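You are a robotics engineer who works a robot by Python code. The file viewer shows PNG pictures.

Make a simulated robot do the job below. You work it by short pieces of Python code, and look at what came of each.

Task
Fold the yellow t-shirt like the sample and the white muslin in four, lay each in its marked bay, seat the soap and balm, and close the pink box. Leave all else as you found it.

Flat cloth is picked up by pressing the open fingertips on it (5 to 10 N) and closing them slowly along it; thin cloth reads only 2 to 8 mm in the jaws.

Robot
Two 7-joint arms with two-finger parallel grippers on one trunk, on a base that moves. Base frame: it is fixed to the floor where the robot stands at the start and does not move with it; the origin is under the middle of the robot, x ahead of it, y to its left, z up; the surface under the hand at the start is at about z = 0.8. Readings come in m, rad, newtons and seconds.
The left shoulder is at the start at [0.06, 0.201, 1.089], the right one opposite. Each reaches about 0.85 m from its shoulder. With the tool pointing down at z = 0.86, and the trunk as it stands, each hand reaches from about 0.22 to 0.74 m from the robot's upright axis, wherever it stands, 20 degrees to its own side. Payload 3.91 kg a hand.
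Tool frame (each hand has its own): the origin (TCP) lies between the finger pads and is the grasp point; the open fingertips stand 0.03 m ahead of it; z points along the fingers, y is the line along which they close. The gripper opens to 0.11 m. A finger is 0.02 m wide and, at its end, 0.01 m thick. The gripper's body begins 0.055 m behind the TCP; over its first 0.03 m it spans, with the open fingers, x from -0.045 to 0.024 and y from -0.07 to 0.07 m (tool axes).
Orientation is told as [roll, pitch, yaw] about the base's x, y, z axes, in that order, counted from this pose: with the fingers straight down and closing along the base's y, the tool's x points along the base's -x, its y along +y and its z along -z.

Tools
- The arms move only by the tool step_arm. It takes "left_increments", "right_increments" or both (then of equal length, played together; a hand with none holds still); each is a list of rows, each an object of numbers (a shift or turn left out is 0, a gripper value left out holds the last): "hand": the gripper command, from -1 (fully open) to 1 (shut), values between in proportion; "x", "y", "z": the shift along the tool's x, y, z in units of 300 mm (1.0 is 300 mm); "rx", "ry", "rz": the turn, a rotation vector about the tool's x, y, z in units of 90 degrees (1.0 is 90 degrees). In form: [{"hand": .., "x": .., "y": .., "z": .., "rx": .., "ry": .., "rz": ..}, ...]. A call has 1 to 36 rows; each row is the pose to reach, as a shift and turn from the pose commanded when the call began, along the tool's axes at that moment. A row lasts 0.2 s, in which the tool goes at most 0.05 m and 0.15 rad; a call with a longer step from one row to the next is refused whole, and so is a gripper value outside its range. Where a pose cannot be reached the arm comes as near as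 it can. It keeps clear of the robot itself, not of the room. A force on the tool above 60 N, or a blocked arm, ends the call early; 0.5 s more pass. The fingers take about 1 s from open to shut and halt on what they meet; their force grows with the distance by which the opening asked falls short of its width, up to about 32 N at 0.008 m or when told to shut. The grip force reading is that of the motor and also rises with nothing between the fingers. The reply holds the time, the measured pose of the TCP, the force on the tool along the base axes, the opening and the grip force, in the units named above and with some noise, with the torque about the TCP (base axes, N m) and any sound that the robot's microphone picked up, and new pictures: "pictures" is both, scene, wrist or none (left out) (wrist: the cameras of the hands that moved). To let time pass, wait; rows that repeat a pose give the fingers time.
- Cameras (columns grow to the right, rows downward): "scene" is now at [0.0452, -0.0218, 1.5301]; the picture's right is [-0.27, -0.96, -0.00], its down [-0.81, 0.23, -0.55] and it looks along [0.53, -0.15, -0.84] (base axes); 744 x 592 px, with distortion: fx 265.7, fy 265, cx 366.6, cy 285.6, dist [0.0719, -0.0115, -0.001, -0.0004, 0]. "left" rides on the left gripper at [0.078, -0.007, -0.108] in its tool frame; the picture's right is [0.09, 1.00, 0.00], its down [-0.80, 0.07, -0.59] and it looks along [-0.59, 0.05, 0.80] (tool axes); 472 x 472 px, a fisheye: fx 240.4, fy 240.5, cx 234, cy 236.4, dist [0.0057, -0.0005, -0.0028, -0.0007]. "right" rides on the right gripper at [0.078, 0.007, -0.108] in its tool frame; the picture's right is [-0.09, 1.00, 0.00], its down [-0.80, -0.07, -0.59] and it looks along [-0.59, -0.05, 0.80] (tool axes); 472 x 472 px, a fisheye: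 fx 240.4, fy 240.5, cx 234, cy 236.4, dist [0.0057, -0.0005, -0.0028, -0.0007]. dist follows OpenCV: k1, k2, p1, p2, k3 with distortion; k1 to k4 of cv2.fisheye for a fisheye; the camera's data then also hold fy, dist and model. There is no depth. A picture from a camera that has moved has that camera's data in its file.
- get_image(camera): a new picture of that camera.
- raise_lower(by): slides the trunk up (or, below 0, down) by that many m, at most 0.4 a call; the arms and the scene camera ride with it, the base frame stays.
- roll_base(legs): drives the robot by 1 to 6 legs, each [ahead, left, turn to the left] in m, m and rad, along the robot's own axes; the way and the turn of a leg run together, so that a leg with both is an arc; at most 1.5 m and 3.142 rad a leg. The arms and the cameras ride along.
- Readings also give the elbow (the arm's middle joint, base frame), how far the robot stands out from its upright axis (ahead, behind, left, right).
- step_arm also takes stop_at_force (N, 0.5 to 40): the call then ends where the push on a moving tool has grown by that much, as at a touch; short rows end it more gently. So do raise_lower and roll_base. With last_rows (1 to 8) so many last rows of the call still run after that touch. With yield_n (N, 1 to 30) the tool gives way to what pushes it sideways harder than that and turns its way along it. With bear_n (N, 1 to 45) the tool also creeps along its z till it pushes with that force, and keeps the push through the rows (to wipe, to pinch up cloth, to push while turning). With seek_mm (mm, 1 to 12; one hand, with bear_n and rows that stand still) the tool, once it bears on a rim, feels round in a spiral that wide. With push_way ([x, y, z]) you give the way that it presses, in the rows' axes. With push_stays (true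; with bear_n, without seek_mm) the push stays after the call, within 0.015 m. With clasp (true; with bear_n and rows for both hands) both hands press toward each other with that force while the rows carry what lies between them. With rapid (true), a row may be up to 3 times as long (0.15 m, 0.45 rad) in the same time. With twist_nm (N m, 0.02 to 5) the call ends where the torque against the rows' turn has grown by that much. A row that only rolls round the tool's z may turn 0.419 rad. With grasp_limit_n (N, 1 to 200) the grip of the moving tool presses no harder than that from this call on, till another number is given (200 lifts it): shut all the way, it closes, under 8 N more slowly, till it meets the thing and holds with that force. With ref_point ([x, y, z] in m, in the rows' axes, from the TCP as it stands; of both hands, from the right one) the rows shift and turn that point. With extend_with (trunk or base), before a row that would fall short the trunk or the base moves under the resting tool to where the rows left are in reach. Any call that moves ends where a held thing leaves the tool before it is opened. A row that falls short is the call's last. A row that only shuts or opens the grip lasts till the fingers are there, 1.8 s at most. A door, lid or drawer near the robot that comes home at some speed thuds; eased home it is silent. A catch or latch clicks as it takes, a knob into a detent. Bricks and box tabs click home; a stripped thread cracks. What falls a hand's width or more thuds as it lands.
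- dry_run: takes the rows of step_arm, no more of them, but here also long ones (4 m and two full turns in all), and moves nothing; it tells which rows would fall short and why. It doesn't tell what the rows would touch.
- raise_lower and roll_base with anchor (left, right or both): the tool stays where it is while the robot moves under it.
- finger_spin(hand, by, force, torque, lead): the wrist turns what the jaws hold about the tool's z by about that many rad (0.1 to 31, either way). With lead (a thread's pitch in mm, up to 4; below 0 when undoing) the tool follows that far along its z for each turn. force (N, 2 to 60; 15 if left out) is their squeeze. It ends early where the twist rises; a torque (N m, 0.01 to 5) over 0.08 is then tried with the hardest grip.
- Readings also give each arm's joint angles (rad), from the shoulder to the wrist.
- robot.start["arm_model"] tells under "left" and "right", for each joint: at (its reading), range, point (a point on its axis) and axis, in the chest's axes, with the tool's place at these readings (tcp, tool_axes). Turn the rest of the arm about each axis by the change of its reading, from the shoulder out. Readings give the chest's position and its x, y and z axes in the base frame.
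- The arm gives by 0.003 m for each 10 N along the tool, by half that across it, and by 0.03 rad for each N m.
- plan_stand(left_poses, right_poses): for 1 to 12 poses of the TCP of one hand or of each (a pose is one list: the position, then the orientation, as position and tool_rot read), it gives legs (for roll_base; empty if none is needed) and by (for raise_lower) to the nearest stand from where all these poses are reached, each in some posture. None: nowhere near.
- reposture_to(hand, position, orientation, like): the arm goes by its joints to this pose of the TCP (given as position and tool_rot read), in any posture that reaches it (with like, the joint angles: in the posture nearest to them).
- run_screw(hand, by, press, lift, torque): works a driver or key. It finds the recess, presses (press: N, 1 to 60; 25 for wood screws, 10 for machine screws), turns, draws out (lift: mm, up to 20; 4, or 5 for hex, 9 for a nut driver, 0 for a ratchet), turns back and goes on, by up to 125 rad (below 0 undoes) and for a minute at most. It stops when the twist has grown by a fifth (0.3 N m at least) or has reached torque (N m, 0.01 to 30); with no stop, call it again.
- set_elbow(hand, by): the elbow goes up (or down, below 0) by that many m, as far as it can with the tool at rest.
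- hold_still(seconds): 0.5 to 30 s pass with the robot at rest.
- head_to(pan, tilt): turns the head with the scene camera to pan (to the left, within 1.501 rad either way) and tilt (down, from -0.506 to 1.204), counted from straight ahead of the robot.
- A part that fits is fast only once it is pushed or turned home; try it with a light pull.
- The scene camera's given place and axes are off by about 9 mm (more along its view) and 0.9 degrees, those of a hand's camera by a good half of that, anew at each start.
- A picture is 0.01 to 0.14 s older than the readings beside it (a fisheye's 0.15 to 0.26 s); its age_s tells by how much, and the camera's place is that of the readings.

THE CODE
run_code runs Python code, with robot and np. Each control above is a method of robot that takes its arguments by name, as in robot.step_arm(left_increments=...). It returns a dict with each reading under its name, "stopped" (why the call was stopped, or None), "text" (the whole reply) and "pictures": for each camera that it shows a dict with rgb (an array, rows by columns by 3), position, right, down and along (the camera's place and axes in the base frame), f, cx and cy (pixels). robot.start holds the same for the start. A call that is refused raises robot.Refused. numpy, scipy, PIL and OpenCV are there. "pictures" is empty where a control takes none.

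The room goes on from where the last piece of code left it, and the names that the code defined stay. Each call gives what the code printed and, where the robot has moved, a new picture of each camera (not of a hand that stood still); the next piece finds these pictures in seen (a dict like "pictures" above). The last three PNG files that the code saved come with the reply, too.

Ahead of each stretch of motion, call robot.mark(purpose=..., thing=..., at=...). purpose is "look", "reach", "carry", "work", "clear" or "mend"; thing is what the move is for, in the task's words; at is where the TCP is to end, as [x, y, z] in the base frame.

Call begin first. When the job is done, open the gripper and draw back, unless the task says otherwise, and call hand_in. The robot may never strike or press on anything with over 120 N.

Request:
begin()

```text
The code runs in /workdir/runs/start0.
time_s: 0.0
left_position: [0.4455, -0.0039, 0.9812]
left_tool_rot: [0.0, 0.0, 0.0]
left_ft_force: [0.0, 0.0, 0.0]
left_ft_torque: [0.0, 0.0, 0.0]
left_gripper_width: 0.11
left_gripper_force: 0.0
left_joint angles: [-0.602, 0.757, -0.105, 1.63, -0.284, 0.953, 0.709]
left_elbow: [0.251, 0.162, 1.365]
right_position: [0.1819, -0.5672, 1.1524]
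right_tool_rot: [0.0, 0.002, 0.002]
right_ft_force: [0.0, 0.0, 0.0]
right_ft_torque: [0.0, 0.0, 0.0]
right_gripper_width: 0.11
right_gripper_force: 0.1
right_joint angles: [0.407, -0.113, -0.627, 1.534, -0.246, 1.398, -1.037]
right_elbow: [0.025, -0.302, 1.41]
trunk travel left (down, up): [-0.533, 0.057]
robot x, y, heading: [0.0004, 0.0015, 0.002]
stands out: [0.5, 0.29, 0.3, 0.64]
chest position: [0.0006, -0.0006, 1.091]
chest axes: [[1.0, 0.0, -0.0006], [0.0, 1.0, 0.0006], [0.0006, -0.0006, 1.0]]
head pan, tilt: [-0.274, 0.993]
at 0 s; pictures: scene, right, left
```

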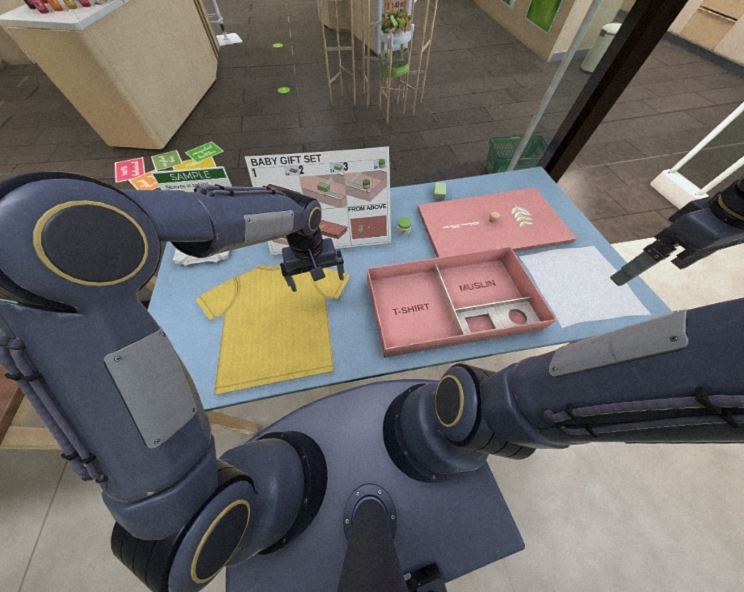

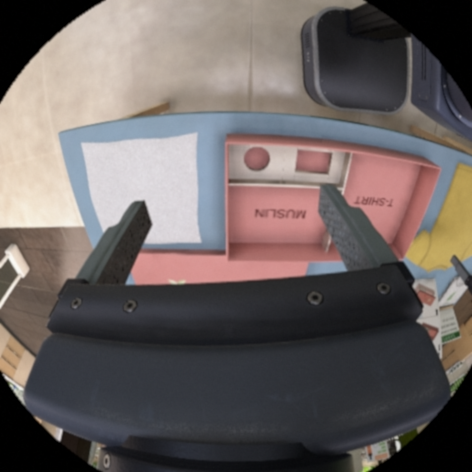

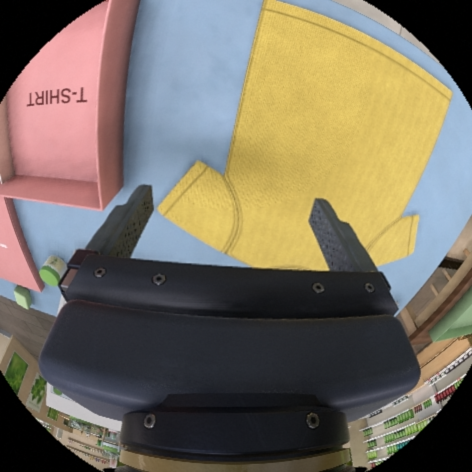

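```python
import numpy as np, cv2, json
from PIL import Image
s=robot.start
print(s.keys())
for k,v in s['pictures'].items():
    print(k,{a:b for a,b in v.items() if a!='rgb'})
print(s['arm_model'])
im=s['pictures']['scene']['rgb']
Image.fromarray(im[120:290,90:430]).resize((1700,850),Image.LANCZOS).save('a.png')
Image.fromarray(im[150:420,340:700]).resize((1440,1080),Image.LANCZOS).save('b.png')
```

```text
dict_keys(['stopped', 'text', 'time_s', 'left_position', 'left_tool_rot', 'left_ft_force', 'left_ft_torque', 'left_gripper_width', 'left_gripper_force', 'left_joint angles', 'left_elbow', 'right_position', 'right_tool_rot', 'right_ft_force', 'right_ft_torque', 'right_gripper_width', 'right_gripper_force', 'right_joint angles', 'right_elbow', 'trunk travel left (down, up)', 'robot x, y, heading', 'stands out', 'chest position', 'chest axes', 'head pan, tilt', 'pictures', 'arm_model'])
scene {'position': array([ 0.0452, -0.0218,  1.5301]), 'right': array([-2.703e-01, -9.628e-01, -4.000e-04]), 'down': array([-0.8065,  0.2267, -0.546 ]), 'along': array([ 0.5258, -0.1473, -0.8378]), 'f': 265.7, 'cx': 366.6, 'cy': 285.6, 'fy': 265.0, 'dist': array([ 0.0719, -0.0115, -0.001 , -0.0004,  0.    ]), 'model': 'radial', 'age_s': 0.027}
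right {'position': array([ 0.1055, -0.5604,  1.2612]), 'right': array([0.0869, 0.9962, 0.0013]), 'down': array([ 0.8018, -0.0708,  0.5934]), 'along': array([ 0.5912, -0.0505, -0.805 ]), 'f': 240.4, 'cx': 234.0, 'cy': 236.4, 'fy': 240.5, 'dist': array([ 0.0057, -0.0005, -0.0028, -0.0007]), 'model': 'fisheye', 'age_s': 0.209}
left {'position': array([ 0.3655, -0.0113,  1.0898]), 'right': array([-8.860e-02,  9.961e-01,  8.000e-04]), 'down': array([0.8005, 0.0708, 0.5952]), 'along': array([ 0.5928,  0.0533, -0.8036]), 'f': 240.4, 'cx': 234.0, 'cy': 236.4, 'fy': 240.5, 'dist': array([ 0.0057, -0.0005, -0.0028, -0.0007]), 'model': 'fisheye', 'age_s': 0.159}
{'left': {'at': [-0.60214, 0.75677, -0.10472, 1.63066, -0.28397, 0.95278, 0.70825], 'range': [[-2.25147, 2.25147], [-1.46608, 2.05949], [-2.56563, 2.56563], [0.03491, 2.6529], [-2.86234, 2.86234], [-2.00713, 2.00713], [-3.00197, 3.00197]], 'point': [[0.0594, 0.1468, -0.1532], [0.0594, 0.202, -0.0021], [0.1167, 0.1903, 0.0807], [0.2505, 0.163, 0.274], [0.3124, 0.11, 0.2163], [0.444, -0.0025, 0.0937], [0.4441, -0.0026, 0.0237]], 'axis': [[-0.0006, 0.3434, 0.9392], [0.5666, 0.774, -0.2827], [-0.5654, 0.1156, -0.8167], [0.5009, 0.8348, -0.2286], [-0.6203, 0.5304, 0.5778], [0.6499, 0.76, 0.0001], [-0.0016, 0.0013, 1.0]], 'slides': [False, False, False, False, False, False, False], 'tcp': [0.4443, -0.0028, -0.1113], 'tool_axes': [[-1.0, -0.0008, -0.0016], [-0.0008, 1.0, -0.0013], [0.0016, -0.0013, -1.0]]}, 'right': {'at': [0.40666, -0.11414, -0.62675, 1.53449, -0.24609, 1.39801, -1.03603], 'range': [[-2.25147, 2.25147], [-1.46608, 2.05949], [-2.56563, 2.56563], [0.03491, 2.6529], [-2.86234, 2.86234], [-2.00713, 2.00713], [-3.00197, 3.00197]], 'point': [[0.0594, -0.1457, -0.1531], [0.0594, -0.2008, -0.0018], [0.0487, -0.231, 0.0944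], [0.0238, -0.3014, 0.3189], [0.074, -0.386, 0.3017], [0.1807, -0.5657, 0.2653], [0.1807, -0.5658, 0.1953]], 'axis': [[0.0006, 0.3424, -0.9396], [0.3954, 0.8629, 0.3147], [-0.1052, -0.2978, 0.9488], [0.8554, 0.4595, 0.239], [0.503, -0.8471, -0.1718], [0.8598, 0.5107, -0.001], [-0.0007, -0.0006, -1.0]], 'slides': [False, False, False, False, False, False, False], 'tcp': [0.1806, -0.5658, 0.0603], 'tool_axes': [[-1.0, -0.0012, 0.0007], [-0.0012, 1.0, -0.0006], [-0.0007, -0.0006, -1.0]]}}
at 0 s; pictures: a.png, b.png
```

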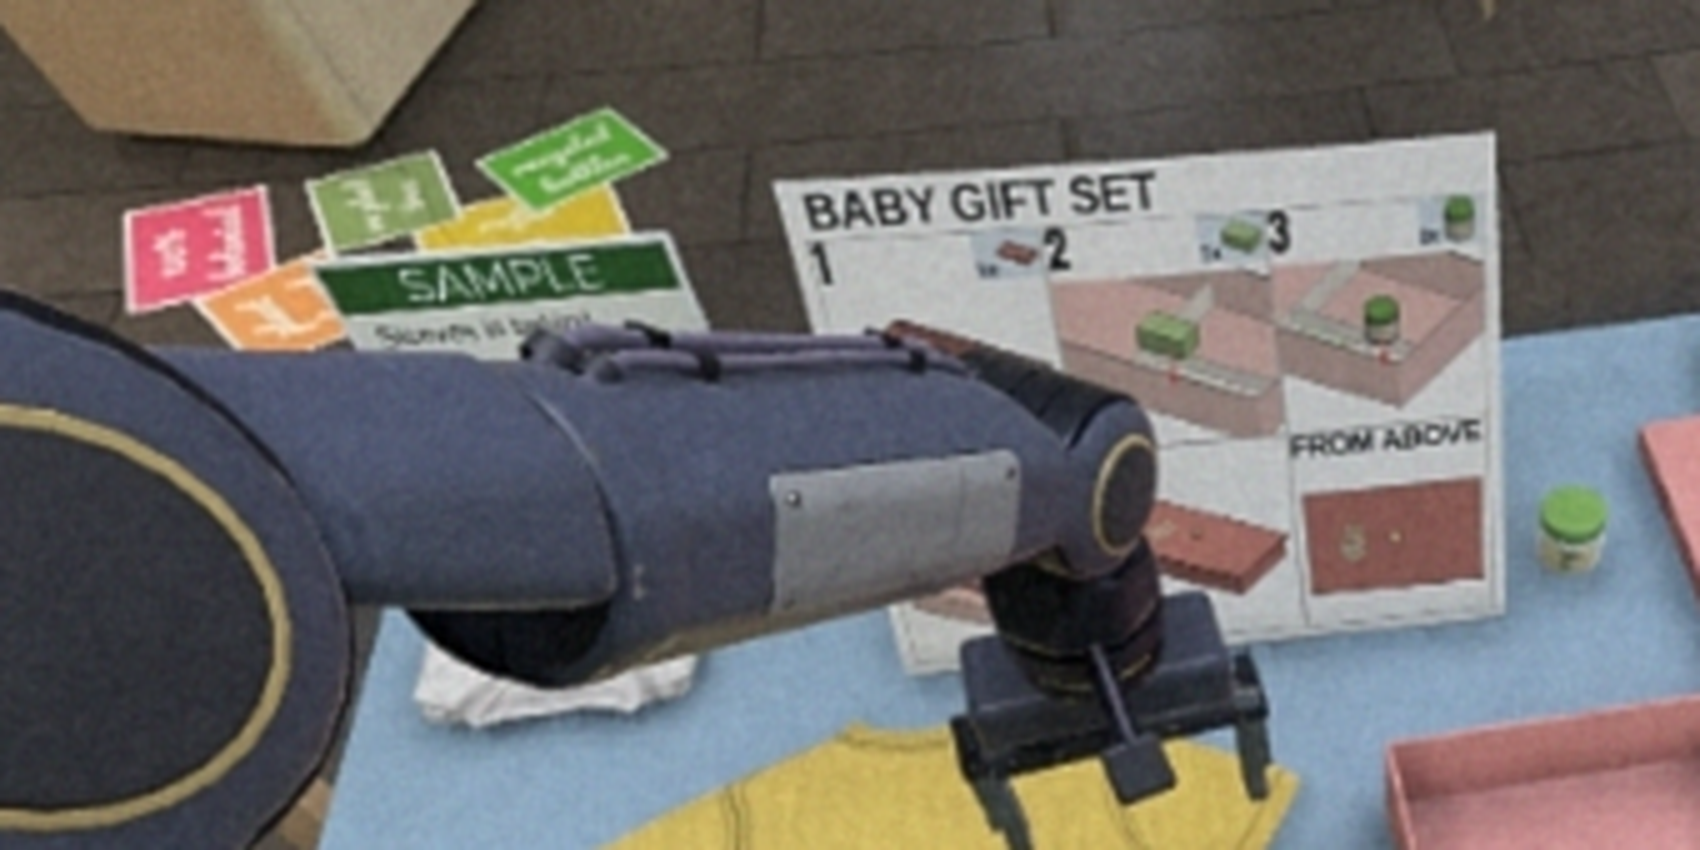

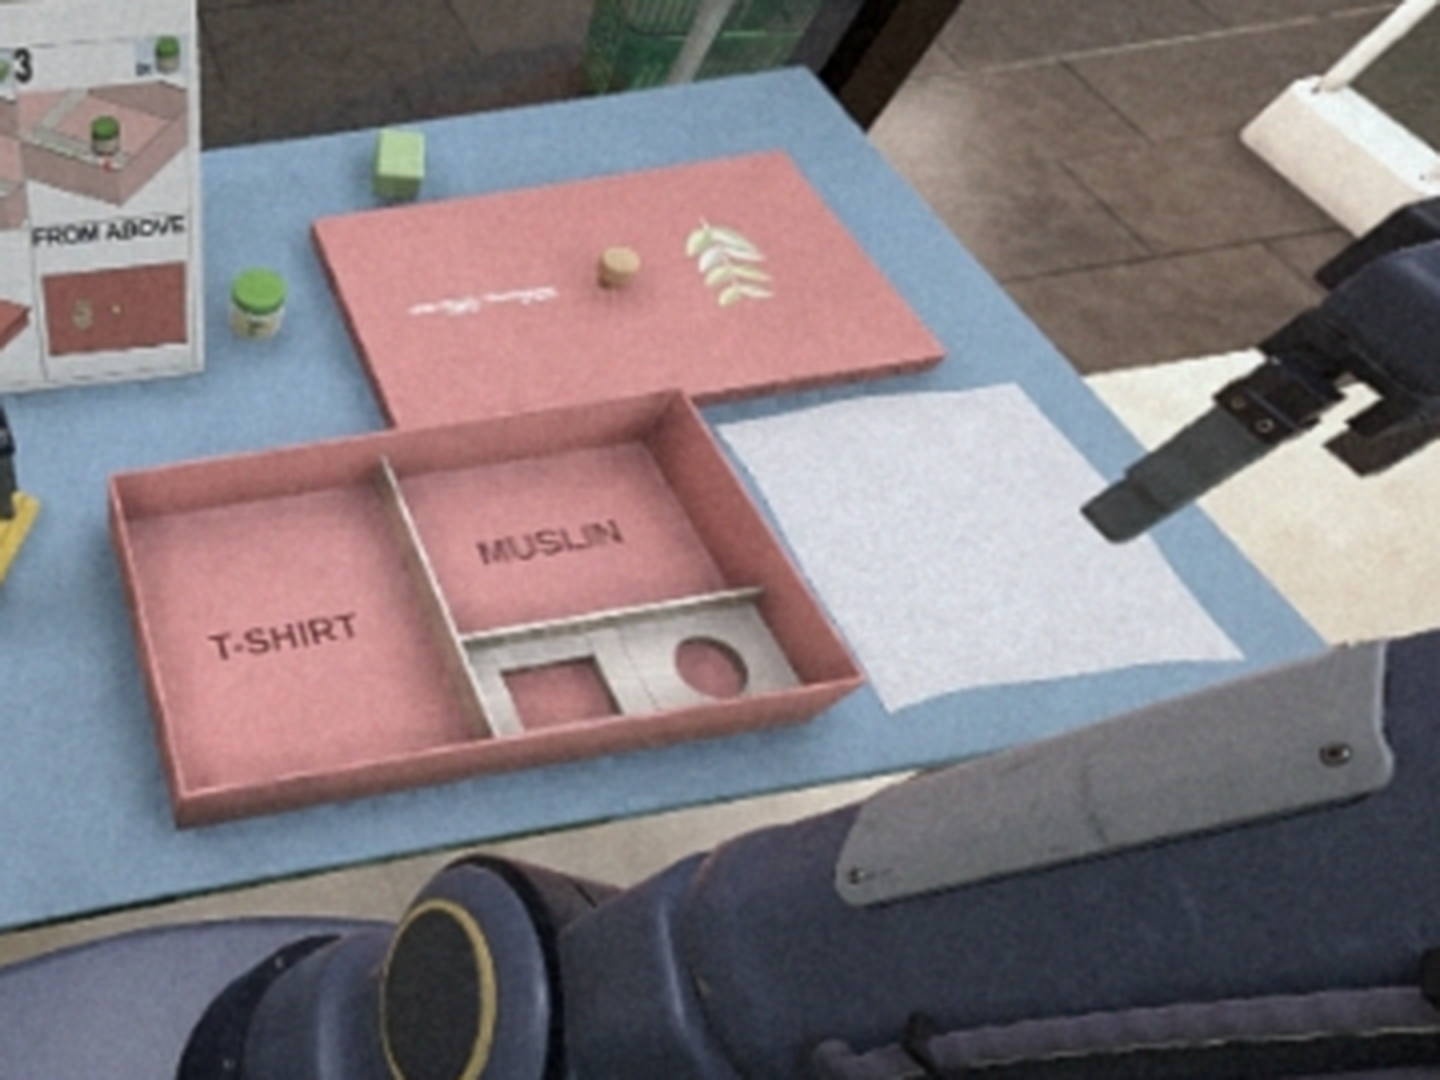

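```python
from scipy.spatial.transform import Rotation as Rot
def K_(c): return np.array([[c['f'],0,c['cx']],[0,c.get('fy',c['f']),c['cy']],[0,0,1.]])
def Rc(c): return np.array([c['right'],c['down'],c['along']])
def ray(c,uv):
    uv=np.array(uv,float).reshape(-1,1,2)
    if c['model']=='fisheye': n=cv2.fisheye.undistortPoints(uv,K_(c),np.array(c['dist'],float))
    else: n=cv2.undistortPointsIter(uv,K_(c),np.array(c['dist'],float),None,None,(cv2.TERM_CRITERIA_COUNT|cv2.TERM_CRITERIA_EPS,50,1e-9))
    n=n.reshape(-1,2); d=np.c_[n,np.ones(len(n))]@Rc(c)
    return d/np.linalg.norm(d,axis=1)[:,None]
def onz(c,uv,z):
    d=ray(c,uv); p=np.array(c['position']); t=(z-p[2])/d[:,2]
    return p+d*t[:,None]
def proj(c,P):
    P=np.array(P,float).reshape(-1,3); q=(P-np.array(c['position']))@Rc(c).T
    k=np.array(c['dist'],float)
    if c['model']=='fisheye':
        r=np.hypot(q[:,0],q[:,1]); th=np.arctan2(r,q[:,2]); td=th*(1+k[0]*th**2+k[1]*th**4+k[2]*th**6+k[3]*th**8)
        x=q[:,0]/np.maximum(r,1e-9)*td; y=q[:,1]/np.maximum(r,1e-9)*td
    else:
        zz=np.maximum(q[:,2],1e-3); a=q[:,0]/zz; b=q[:,1]/zz; r2=a*a+b*b; r2c=np.minimum(r2,4.5)
        g=1+k[0]*r2c+k[1]*r2c**2+k[4]*r2c**3
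        x=a*g+2*k[2]*a*b+k[3]*(r2+2*a*a); y=b*g+k[2]*(r2+2*b*b)+2*k[3]*a*b
    return np.c_[x*c['f']+c['cx'],y*c.get('fy',c['f'])+c['cy']]
def tri(obs):
    A=np.zeros((3,3));b=np.zeros(3)
    for c,uv in obs:
        d=ray(c,uv)[0];M=np.eye(3)-np.outer(d,d);A+=M;b+=M@np.array(c['position'])
    X=np.linalg.solve(A,b)
    return X,[np.round(proj(c,X)[0]-np.array(uv),1) for c,uv in obs]
def top(c,z,x0,x1,y0,y1,res=0.001,name=None,grid=0.05):
    xs=np.arange(x1,x0,-res); ys=np.arange(y1,y0,-res)
    X,Y=np.meshgrid(xs,ys,indexing='ij')
    uv=proj(c,np.c_[X.ravel(),Y.ravel(),np.full(X.size,z)]).reshape(X.shape+(2,)).astype(np.float32)
    im=cv2.remap(np.ascontiguousarray(c['rgb']),uv[...,0],uv[...,1],cv2.INTER_CUBIC)
    if grid:
        ov=im.copy()
        for x in np.arange(np.ceil(x0/grid)*grid,x1,grid):
            r=int(round((x1-x)/res)); cv2.line(ov,(0,r),(im.shape[1],r),(255,0,0),1)
        for y in np.arange(np.ceil(y0/grid)*grid,y1,grid):
            q=int(round((y1-y)/res)); cv2.line(ov,(q,0),(q,im.shape[0]),(255,0,0),1)
        im=cv2.addWeighted(ov,0.3,im,0.7,0)
        for x in np.arange(np.ceil(x0/grid)*grid,x1,grid):
            r=int(round((x1-x)/res)); cv2.putText(im,'%.2f'%x,(2,r-2),0,0.45,(0,0,0),1)
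        for y in np.arange(np.ceil(y0/grid)*grid,y1,grid):
            q=int(round((y1-y)/res)); cv2.putText(im,'%.2f'%y,(q+2,12),0,0.4,(0,0,0),1)
    if name: Image.fromarray(im).save(name)
    return im
def crop(c,u0,v0,u1,v1,k,name):
    im=c['rgb'] if isinstance(c,dict) else c
    Image.fromarray(im[v0:v1,u0:u1]).resize(((u1-u0)*k,(v1-v0)*k),Image.LANCZOS).save(name)
np.set_printoptions(precision=4,suppress=True,linewidth=160)
S0=s['pictures']
top(S0['scene'],0.8,0.15,1.0,-1.0,0.55,0.001,'a.png')
top(S0['left'],0.8,0.15,0.7,-0.4,0.5,0.0008,'b.png')
top(S0['right'],0.8,0.15,0.7,-1.0,0.0,0.0008,'c.png')
```

```text
at 0 s; pictures: a.png, b.png, c.png
```

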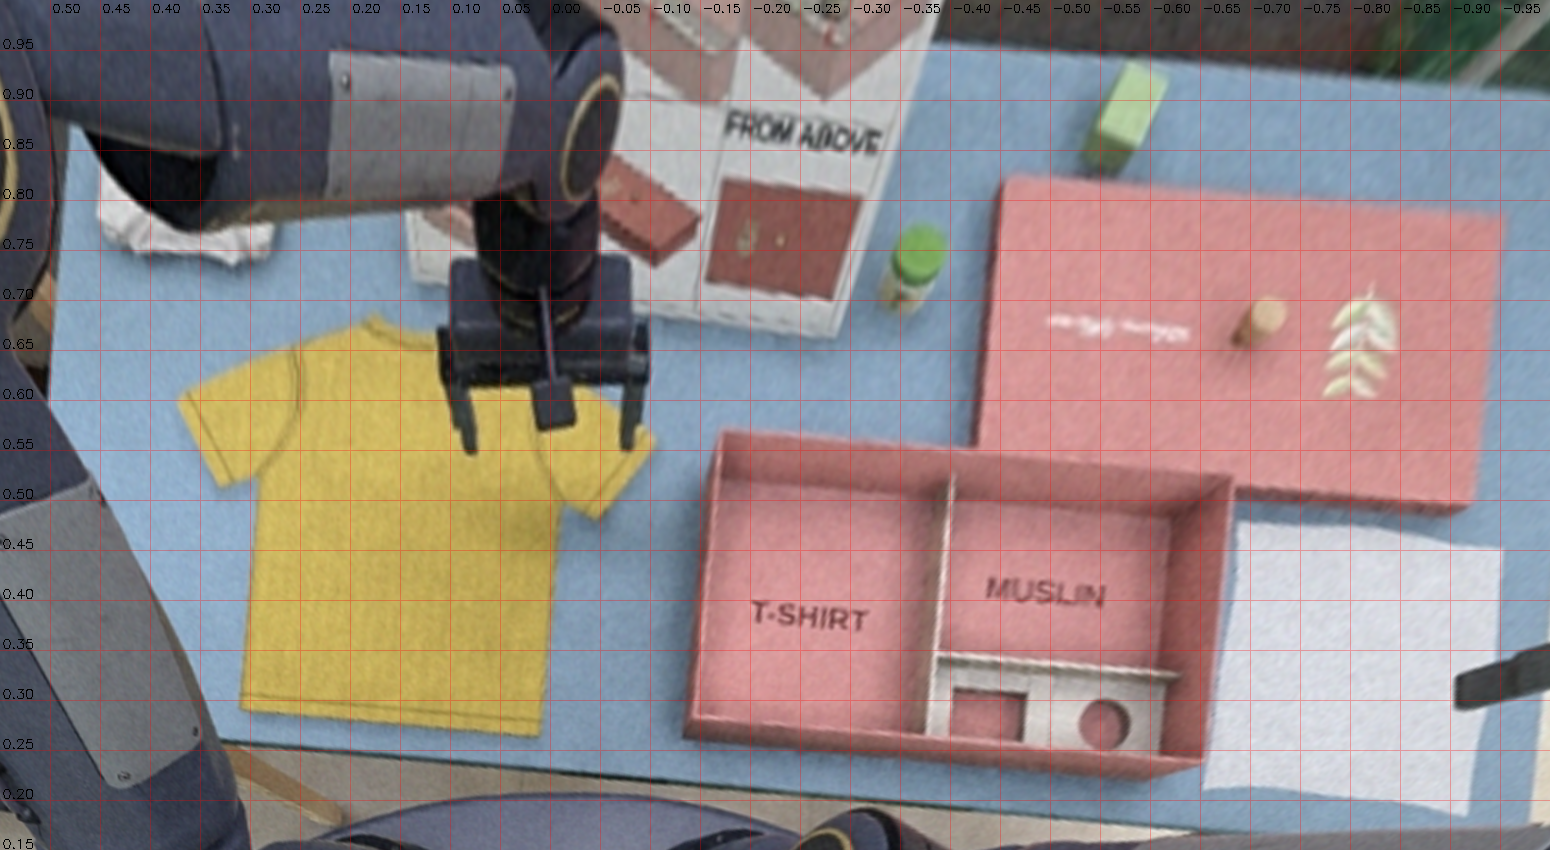

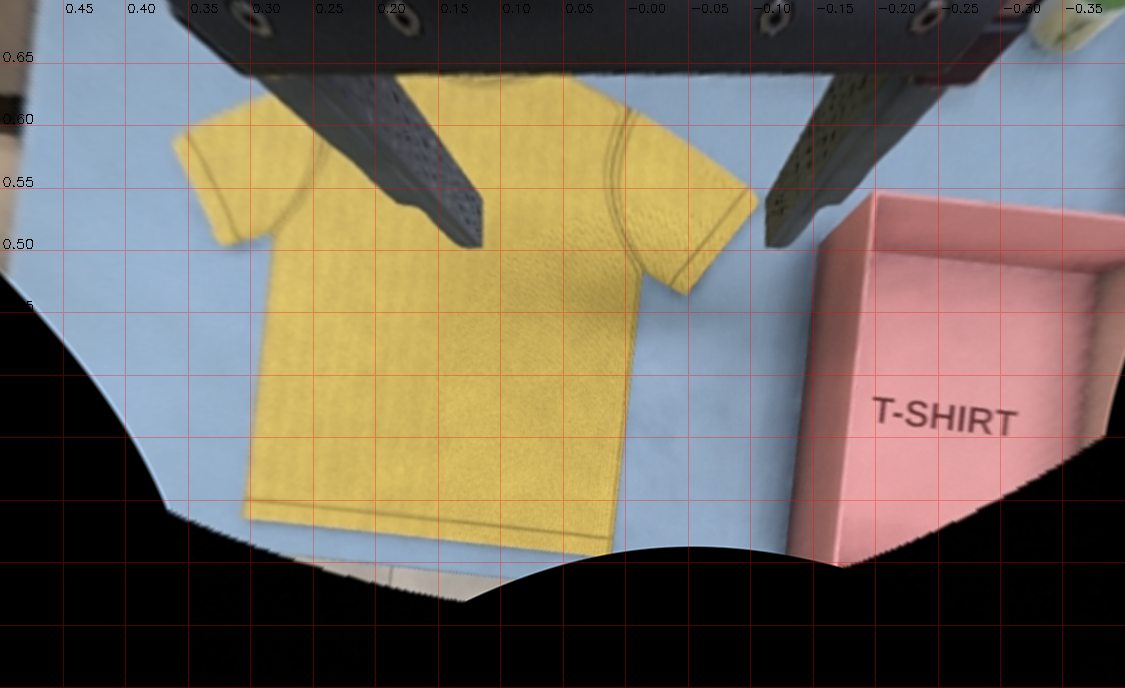

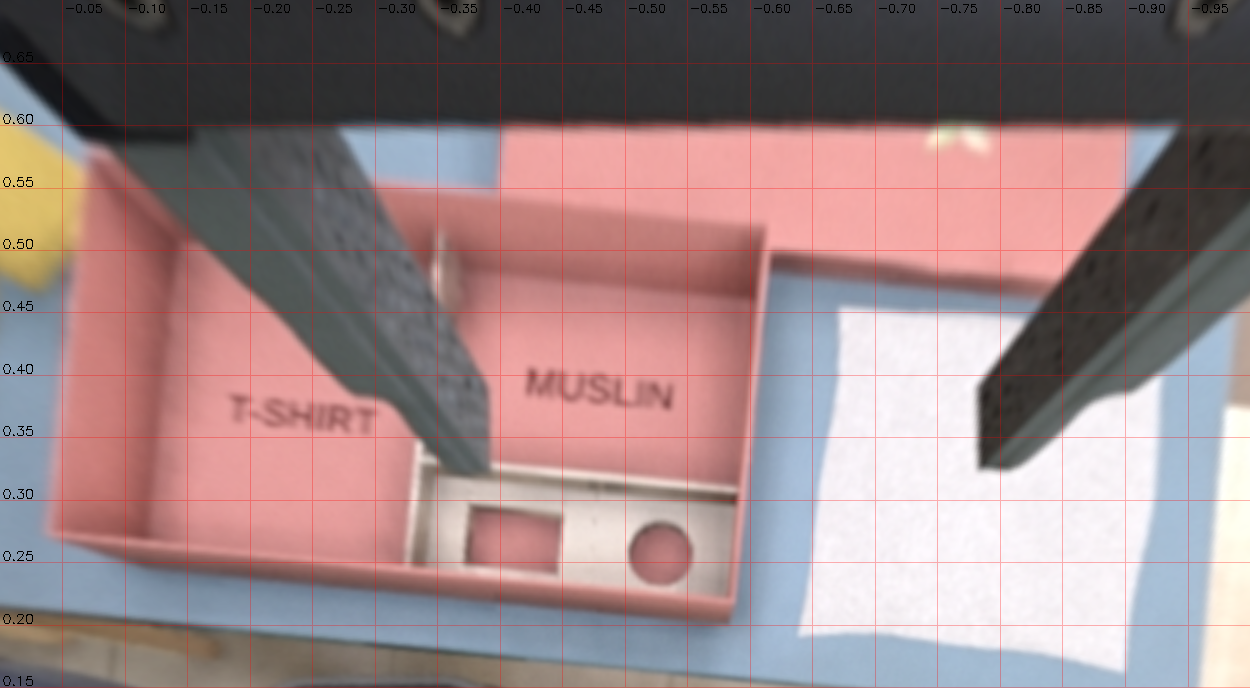

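```python
from scipy.spatial.transform import Slerp
R0=np.diag([-1.,1,-1])
def RM(rpy): return Rot.from_euler('xyz',rpy).as_matrix()@R0
def RPY(R): return Rot.from_matrix(R@R0.T).as_euler('xyz')
ST={'last':s}
CMD={h:[np.array(s[h+'_position'],float),RM(s[h+'_tool_rot']),-1.0] for h in('left','right')}
def G(w): return float(np.clip(1-2*w/0.11,-1,1))
def upd(r,hands=('left','right')):
    ST['last']=r
    for h in hands:
        if h+'_position' in r:
            CMD[h][0]=np.array(r[h+'_position'],float); CMD[h][1]=RM(r[h+'_tool_rot'])
def rows_from(h,poses):
    p0,Ra,_=CMD[h]; out=[]
    for p,R,g in poses:
        d=Ra.T@(np.array(p)-p0)/0.3; rv=Rot.from_matrix(Ra.T@R).as_rotvec()/(np.pi/2)
        out.append(dict(x=float(d[0]),y=float(d[1]),z=float(d[2]),rx=float(rv[0]),ry=float(rv[1]),rz=float(rv[2]),hand=float(g)))
    return out
def dense(h,wps,smooth=0.03,start=None):
    # wps: list of (p, R or None, g or None); returns a dense, corner-rounded path
    p,R,g=start if start is not None else CMD[h]
    P=[np.array(p,float)];Q=[R];Gs=[g]
    for w in wps:
        p2=np.array(w[0],float); R2=w[1] if len(w)>1 and w[1] is not None else Q[-1]; g2=w[2] if len(w)>2 and w[2] is not None else Gs[-1]
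        p1,R1,g1=P[-1],Q[-1],Gs[-1]
        rv=Rot.from_matrix(R1.T@R2).as_rotvec()
        n=max(2,int(max(np.linalg.norm(p2-p1),np.linalg.norm(rv)/3)/0.002))
        for t in np.linspace(0,1,n+1)[1:]:
            P.append(p1+(p2-p1)*t);Q.append(R1@Rot.from_rotvec(rv*t).as_matrix());Gs.append(g1+(g2-g1)*t)
    P=np.array(P);k=int(smooth/0.002)
    if k>1 and len(wps)>1:
        P2=P.copy();N=len(P)
        for i in range(N):
            m=min(k,i,N-1-i);P2[i]=P[i-m:i+m+1].mean(0)
        P=P2
    return P,Q,Gs
def arclen(P,Q):
    ds=[max(np.linalg.norm(P[i+1]-P[i]),np.linalg.norm(Rot.from_matrix(Q[i].T@Q[i+1]).as_rotvec())/3,1e-6) for i in range(len(P)-1)]
    return np.r_[0,np.cumsum(ds)]
def ease(n):
    v=np.ones(n)
    if n>=4: v[0]=0.5;v[-1]=0.4
    if n>=7: v[-2]=0.75;v[1]=0.85
    return np.cumsum(v)/v.sum(),v.sum()
def nrows(L,step):
    n=1
    while L/ease(n)[1]>step: n+=1
    return n
def sample(D,n):
    P,Q,Gs=D;S=arclen(P,Q);out=[]
    for t in ease(n)[0]:
        x=t*S[-1];i=int(np.clip(np.searchsorted(S,x)-1,0,len(S)-2));f=(x-S[i])/(S[i+1]-S[i])
        R=Q[i]@Rot.from_rotvec(Rot.from_matrix(Q[i].T@Q[i+1]).as_rotvec()*f).as_matrix()
        out.append((P[i]+(P[i+1]-P[i])*f,R,float(np.clip(Gs[i]+(Gs[i+1]-Gs[i])*f,-1,1))))
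    return out
def show(r,hands=('left','right')):
    print('t',r.get('time_s'),'stopped:',r['stopped'])
    for h in hands:
        print(' ',h,'p',r[h+'_position'],'rot',r[h+'_tool_rot'],'F',r[h+'_ft_force'],'w',r[h+'_gripper_width'],'gf',r[h+'_gripper_force'],'elb',r[h+'_elbow'])
def play(poses,dry=False,quiet=False,**kw):
    a={h+'_increments':rows_from(h,poses[h]) for h in poses}
    if dry:
        r=robot.dry_run(**a);print(r['text']);return r
    r=robot.step_arm(**a,**kw);ST['last']=r
    for h in poses:
        p,R,g=poses[h][-1];CMD[h][2]=g
        if r['stopped'] or 'bear_n' in kw or 'yield_n' in kw or np.linalg.norm(np.array(r[h+'_position'])-p)>0.004:
            upd(r,[h])
        else: CMD[h][0]=np.array(p,float);CMD[h][1]=R
    if not quiet: show(r,list(poses))
    return r
def go(left=None,right=None,step=0.045,smooth=0.03,dry=False,**kw):
    D={h:dense(h,w,smooth) for h,w in(('left',left),('right',right)) if w}
    n=max(nrows(arclen(d[0],d[1])[-1],step) for d in D.values())
    return play({h:sample(D[h],n) for h in D},dry=dry,**kw)
def avg(cam,n=6):
    cs=[robot.get_image(camera=cam)['pictures'][cam] for _ in range(n)]
    c=dict(cs[-1]);c['rgb']=np.mean([x['rgb'].astype(float) for x in cs],0).round().astype(np.uint8);return c
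robot.mark(purpose='look',thing='sample',at=[0.38,0.36,1.02])
r=go(left=[([0.38,0.36,1.02],RM([0,0,0]),None)])
print(r['text'])
```

```text
t 3.0 stopped: None
  left p [0.3796, 0.3602, 1.0189] rot [0.0, 0.0, 0.0] F [0.2, 0.1, -0.2] w 0.11 gf 0.1 elb [0.126, 0.317, 1.4]
time_s: 3.0
left_position: [0.3796, 0.3602, 1.0189]
left_tool_rot: [0.0, 0.0, 0.0]
left_ft_force: [0.2, 0.1, -0.2]
left_ft_torque: [0.0, 0.03, 0.0]
left_gripper_width: 0.11
left_gripper_force: 0.1
left_joint angles: [0.023, 0.197, -0.33, 1.894, -0.325, 0.963, -0.171]
left_elbow: [0.126, 0.317, 1.4]
right_position: [0.1815, -0.5666, 1.1527]
right_tool_rot: [0.0, 0.002, 0.002]
right_ft_force: [-0.2, 0.1, 0.1]
right_ft_torque: [-0.01, -0.04, -0.01]
right_gripper_width: 0.11
right_gripper_force: 0.0
right_joint angles: [0.407, -0.113, -0.627, 1.534, -0.246, 1.398, -1.037]
right_elbow: [0.025, -0.302, 1.41]
left joints allow a turn about the tool's z of: [2.967, -4.363]
trunk travel left (down, up): [-0.533, 0.057]
robot x, y, heading: [0.0004, 0.0015, 0.002]
stands out: [0.43, 0.29, 0.43, 0.64]
chest position: [0.0005, -0.0002, 1.091]
chest axes: [[1.0, 0.0, -0.0005], [0.0, 1.0, 0.0001], [0.0005, -0.0001, 1.0]]
head pan, tilt: [-0.274, 0.993]
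at 3 s; pictures: scene, left
```

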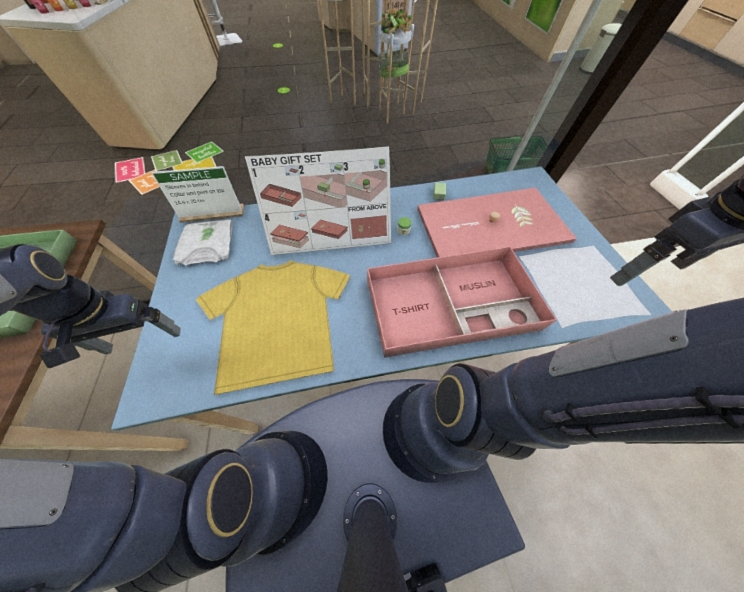

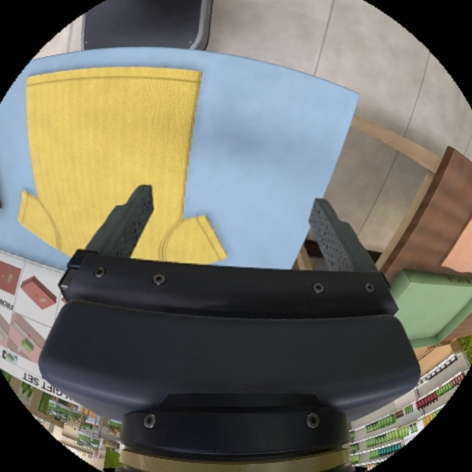

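```python
S1=avg('scene',16); L1=avg('left',6)
crop(S1,145,155,255,275,10,'a.png')
crop(S1,240,140,400,260,10,'b.png')
top(S1,0.8,0.2,1.05,-0.2,0.55,0.0007,'c.png')
```

```text
at 3 s; pictures: a.png, b.png, c.png
```

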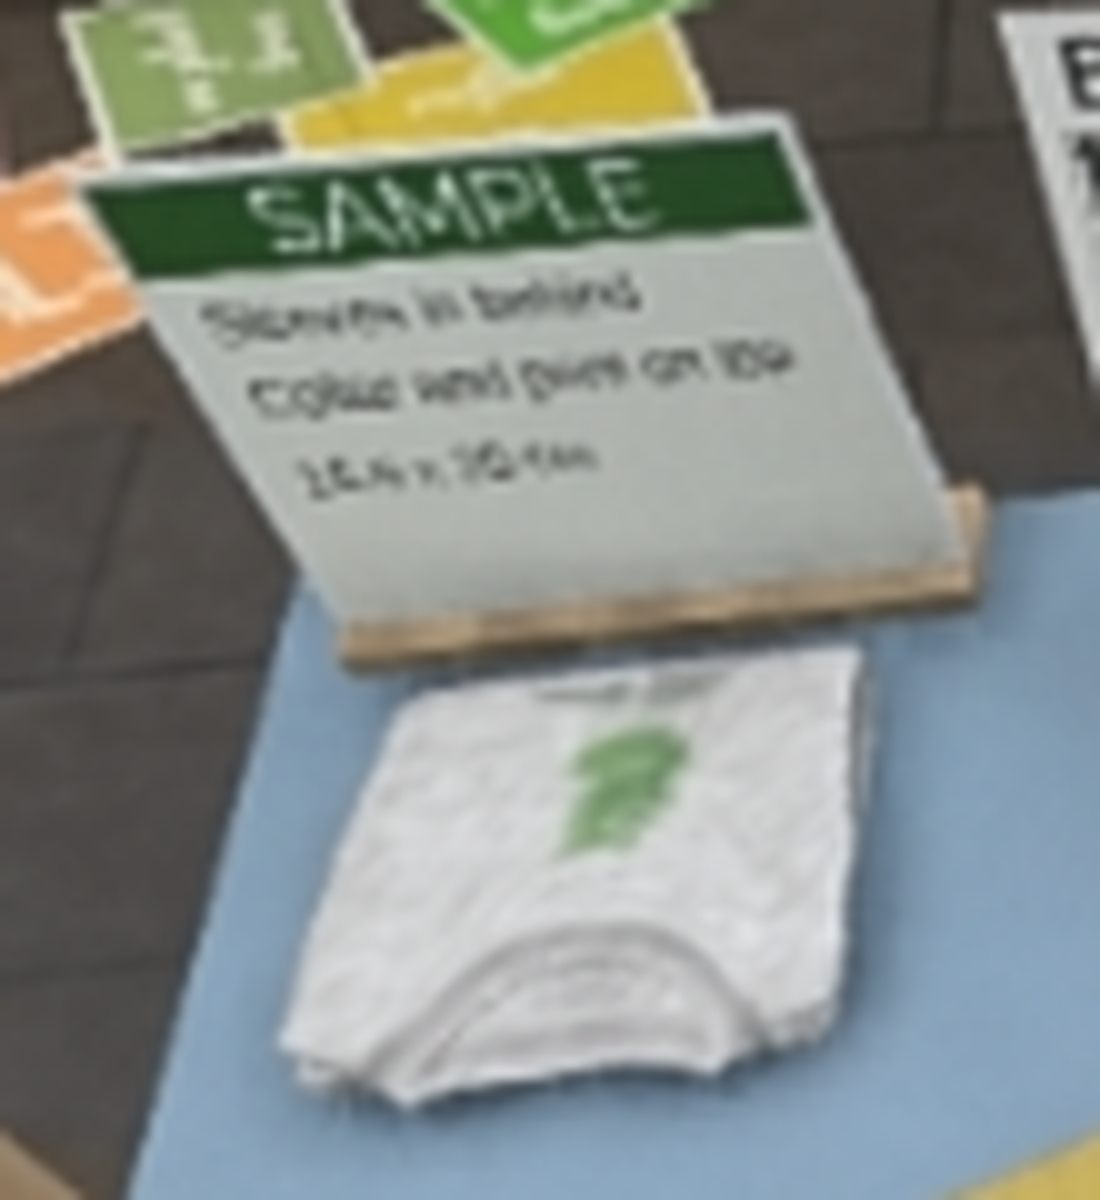

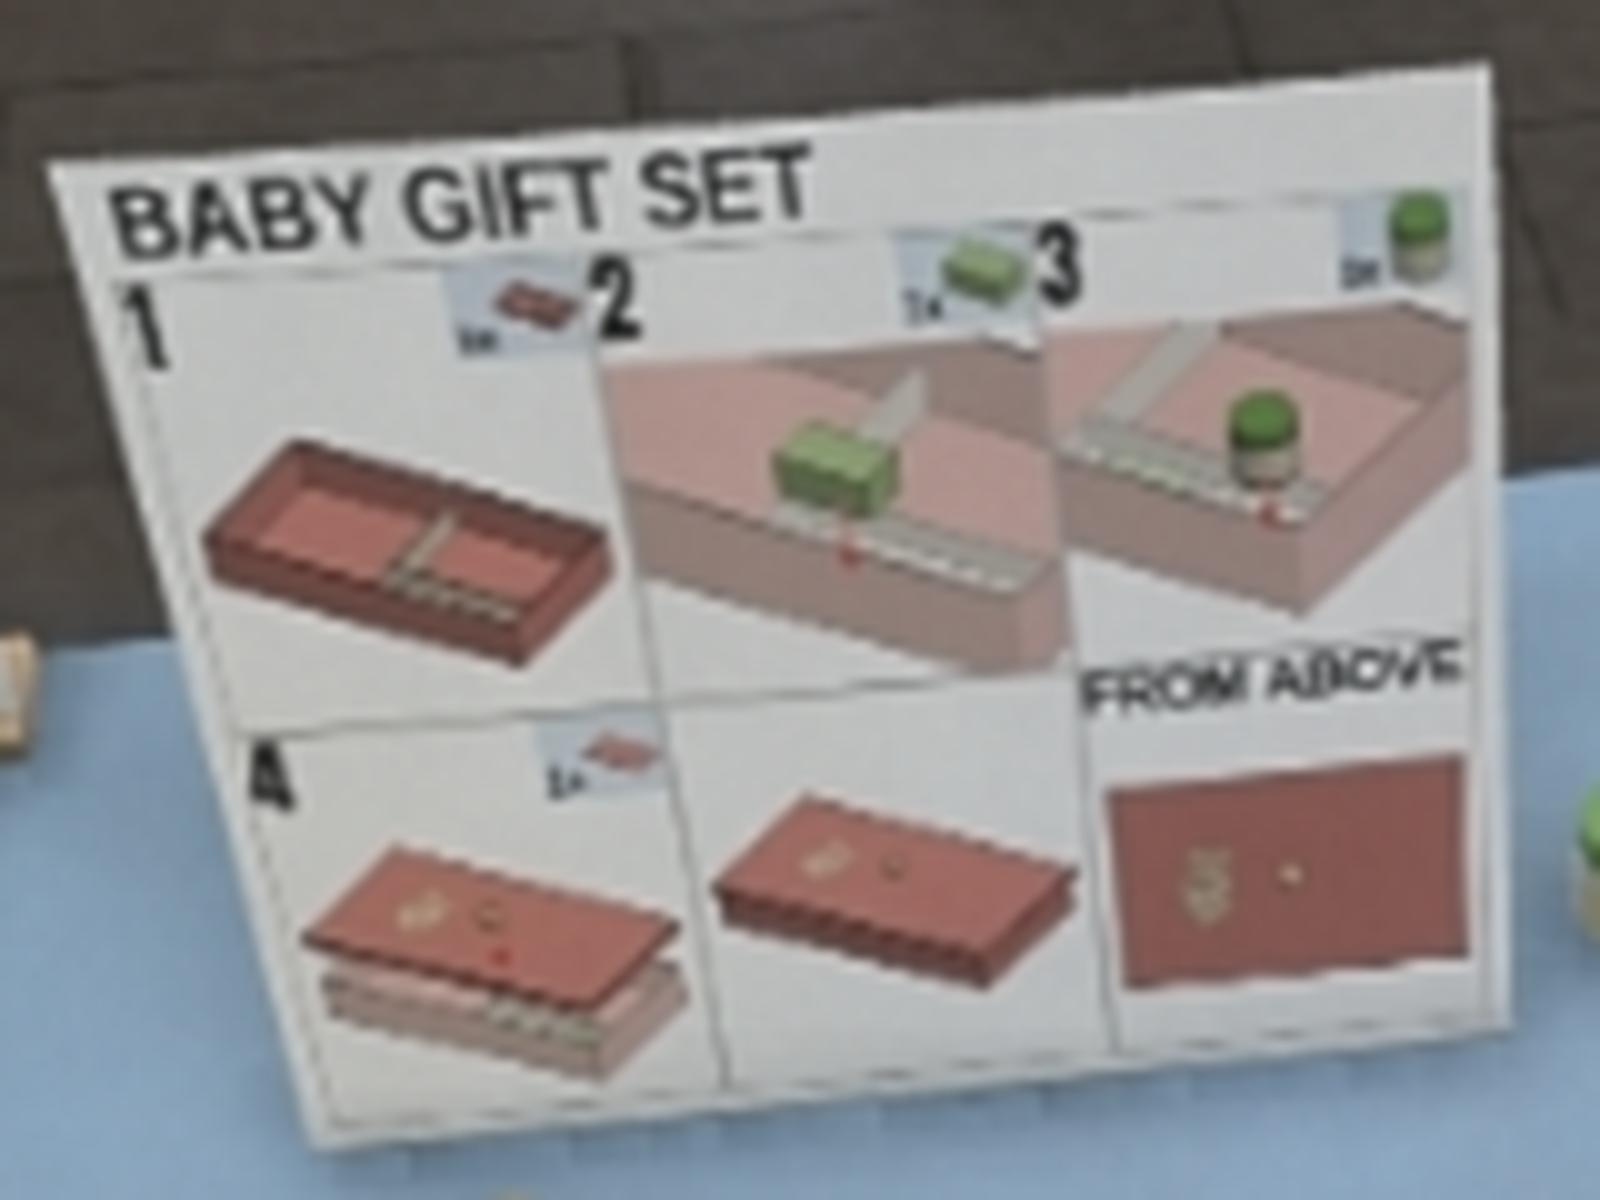

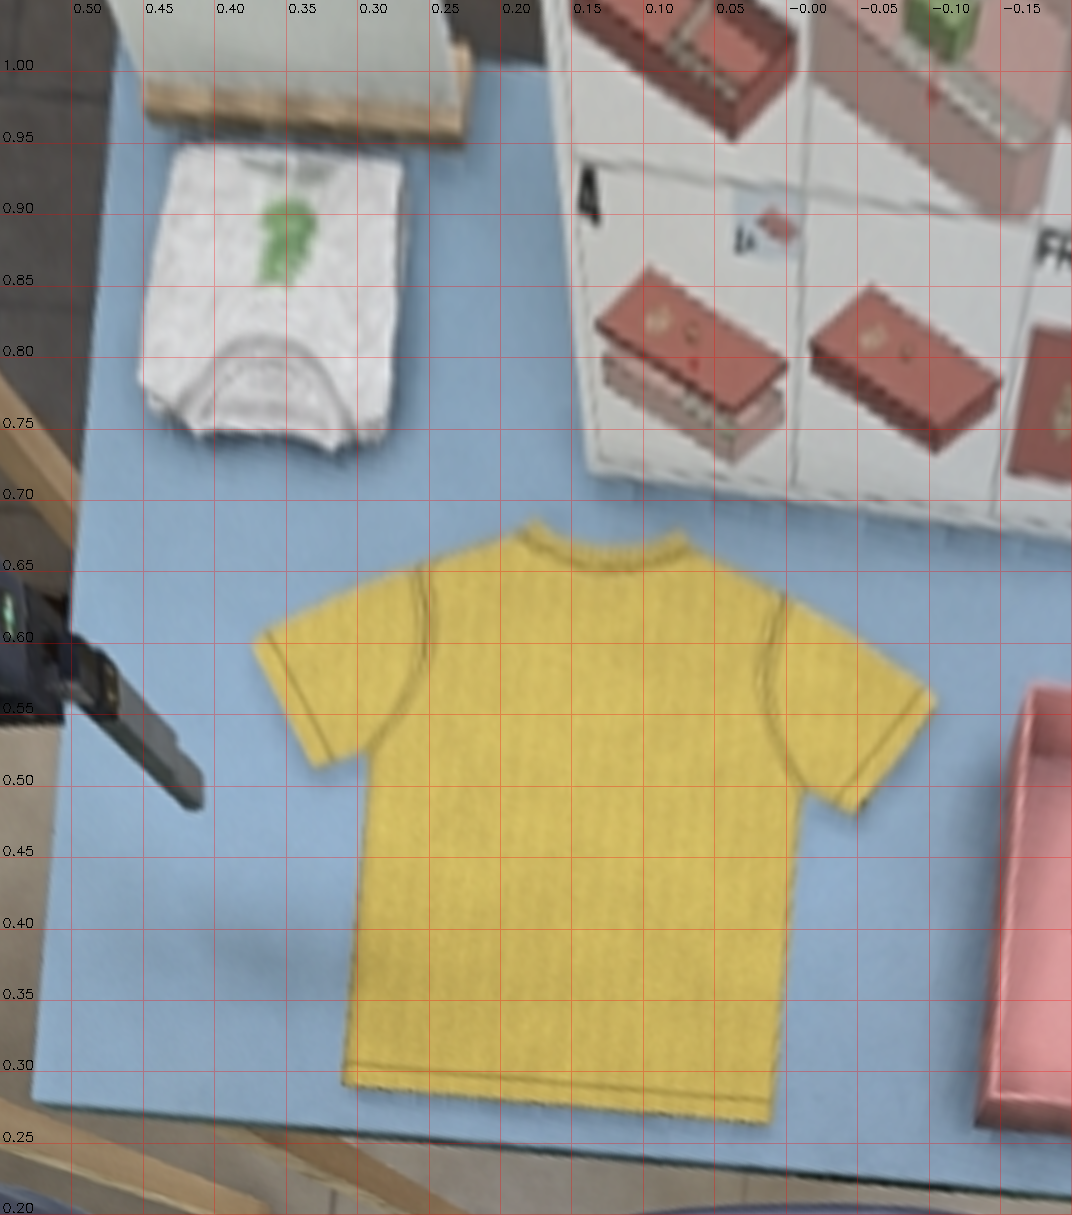

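```python
crop(S0['left'],140,0,472,280,4,'a.png')
crop(L1,0,40,260,280,5,'b.png')
crop(S1,185,250,365,405,8,'c.png')
print(L1['position'])
```

```text
[0.2997 0.3527 1.1275]
at 3 s; pictures: a.png, b.png, c.png
```

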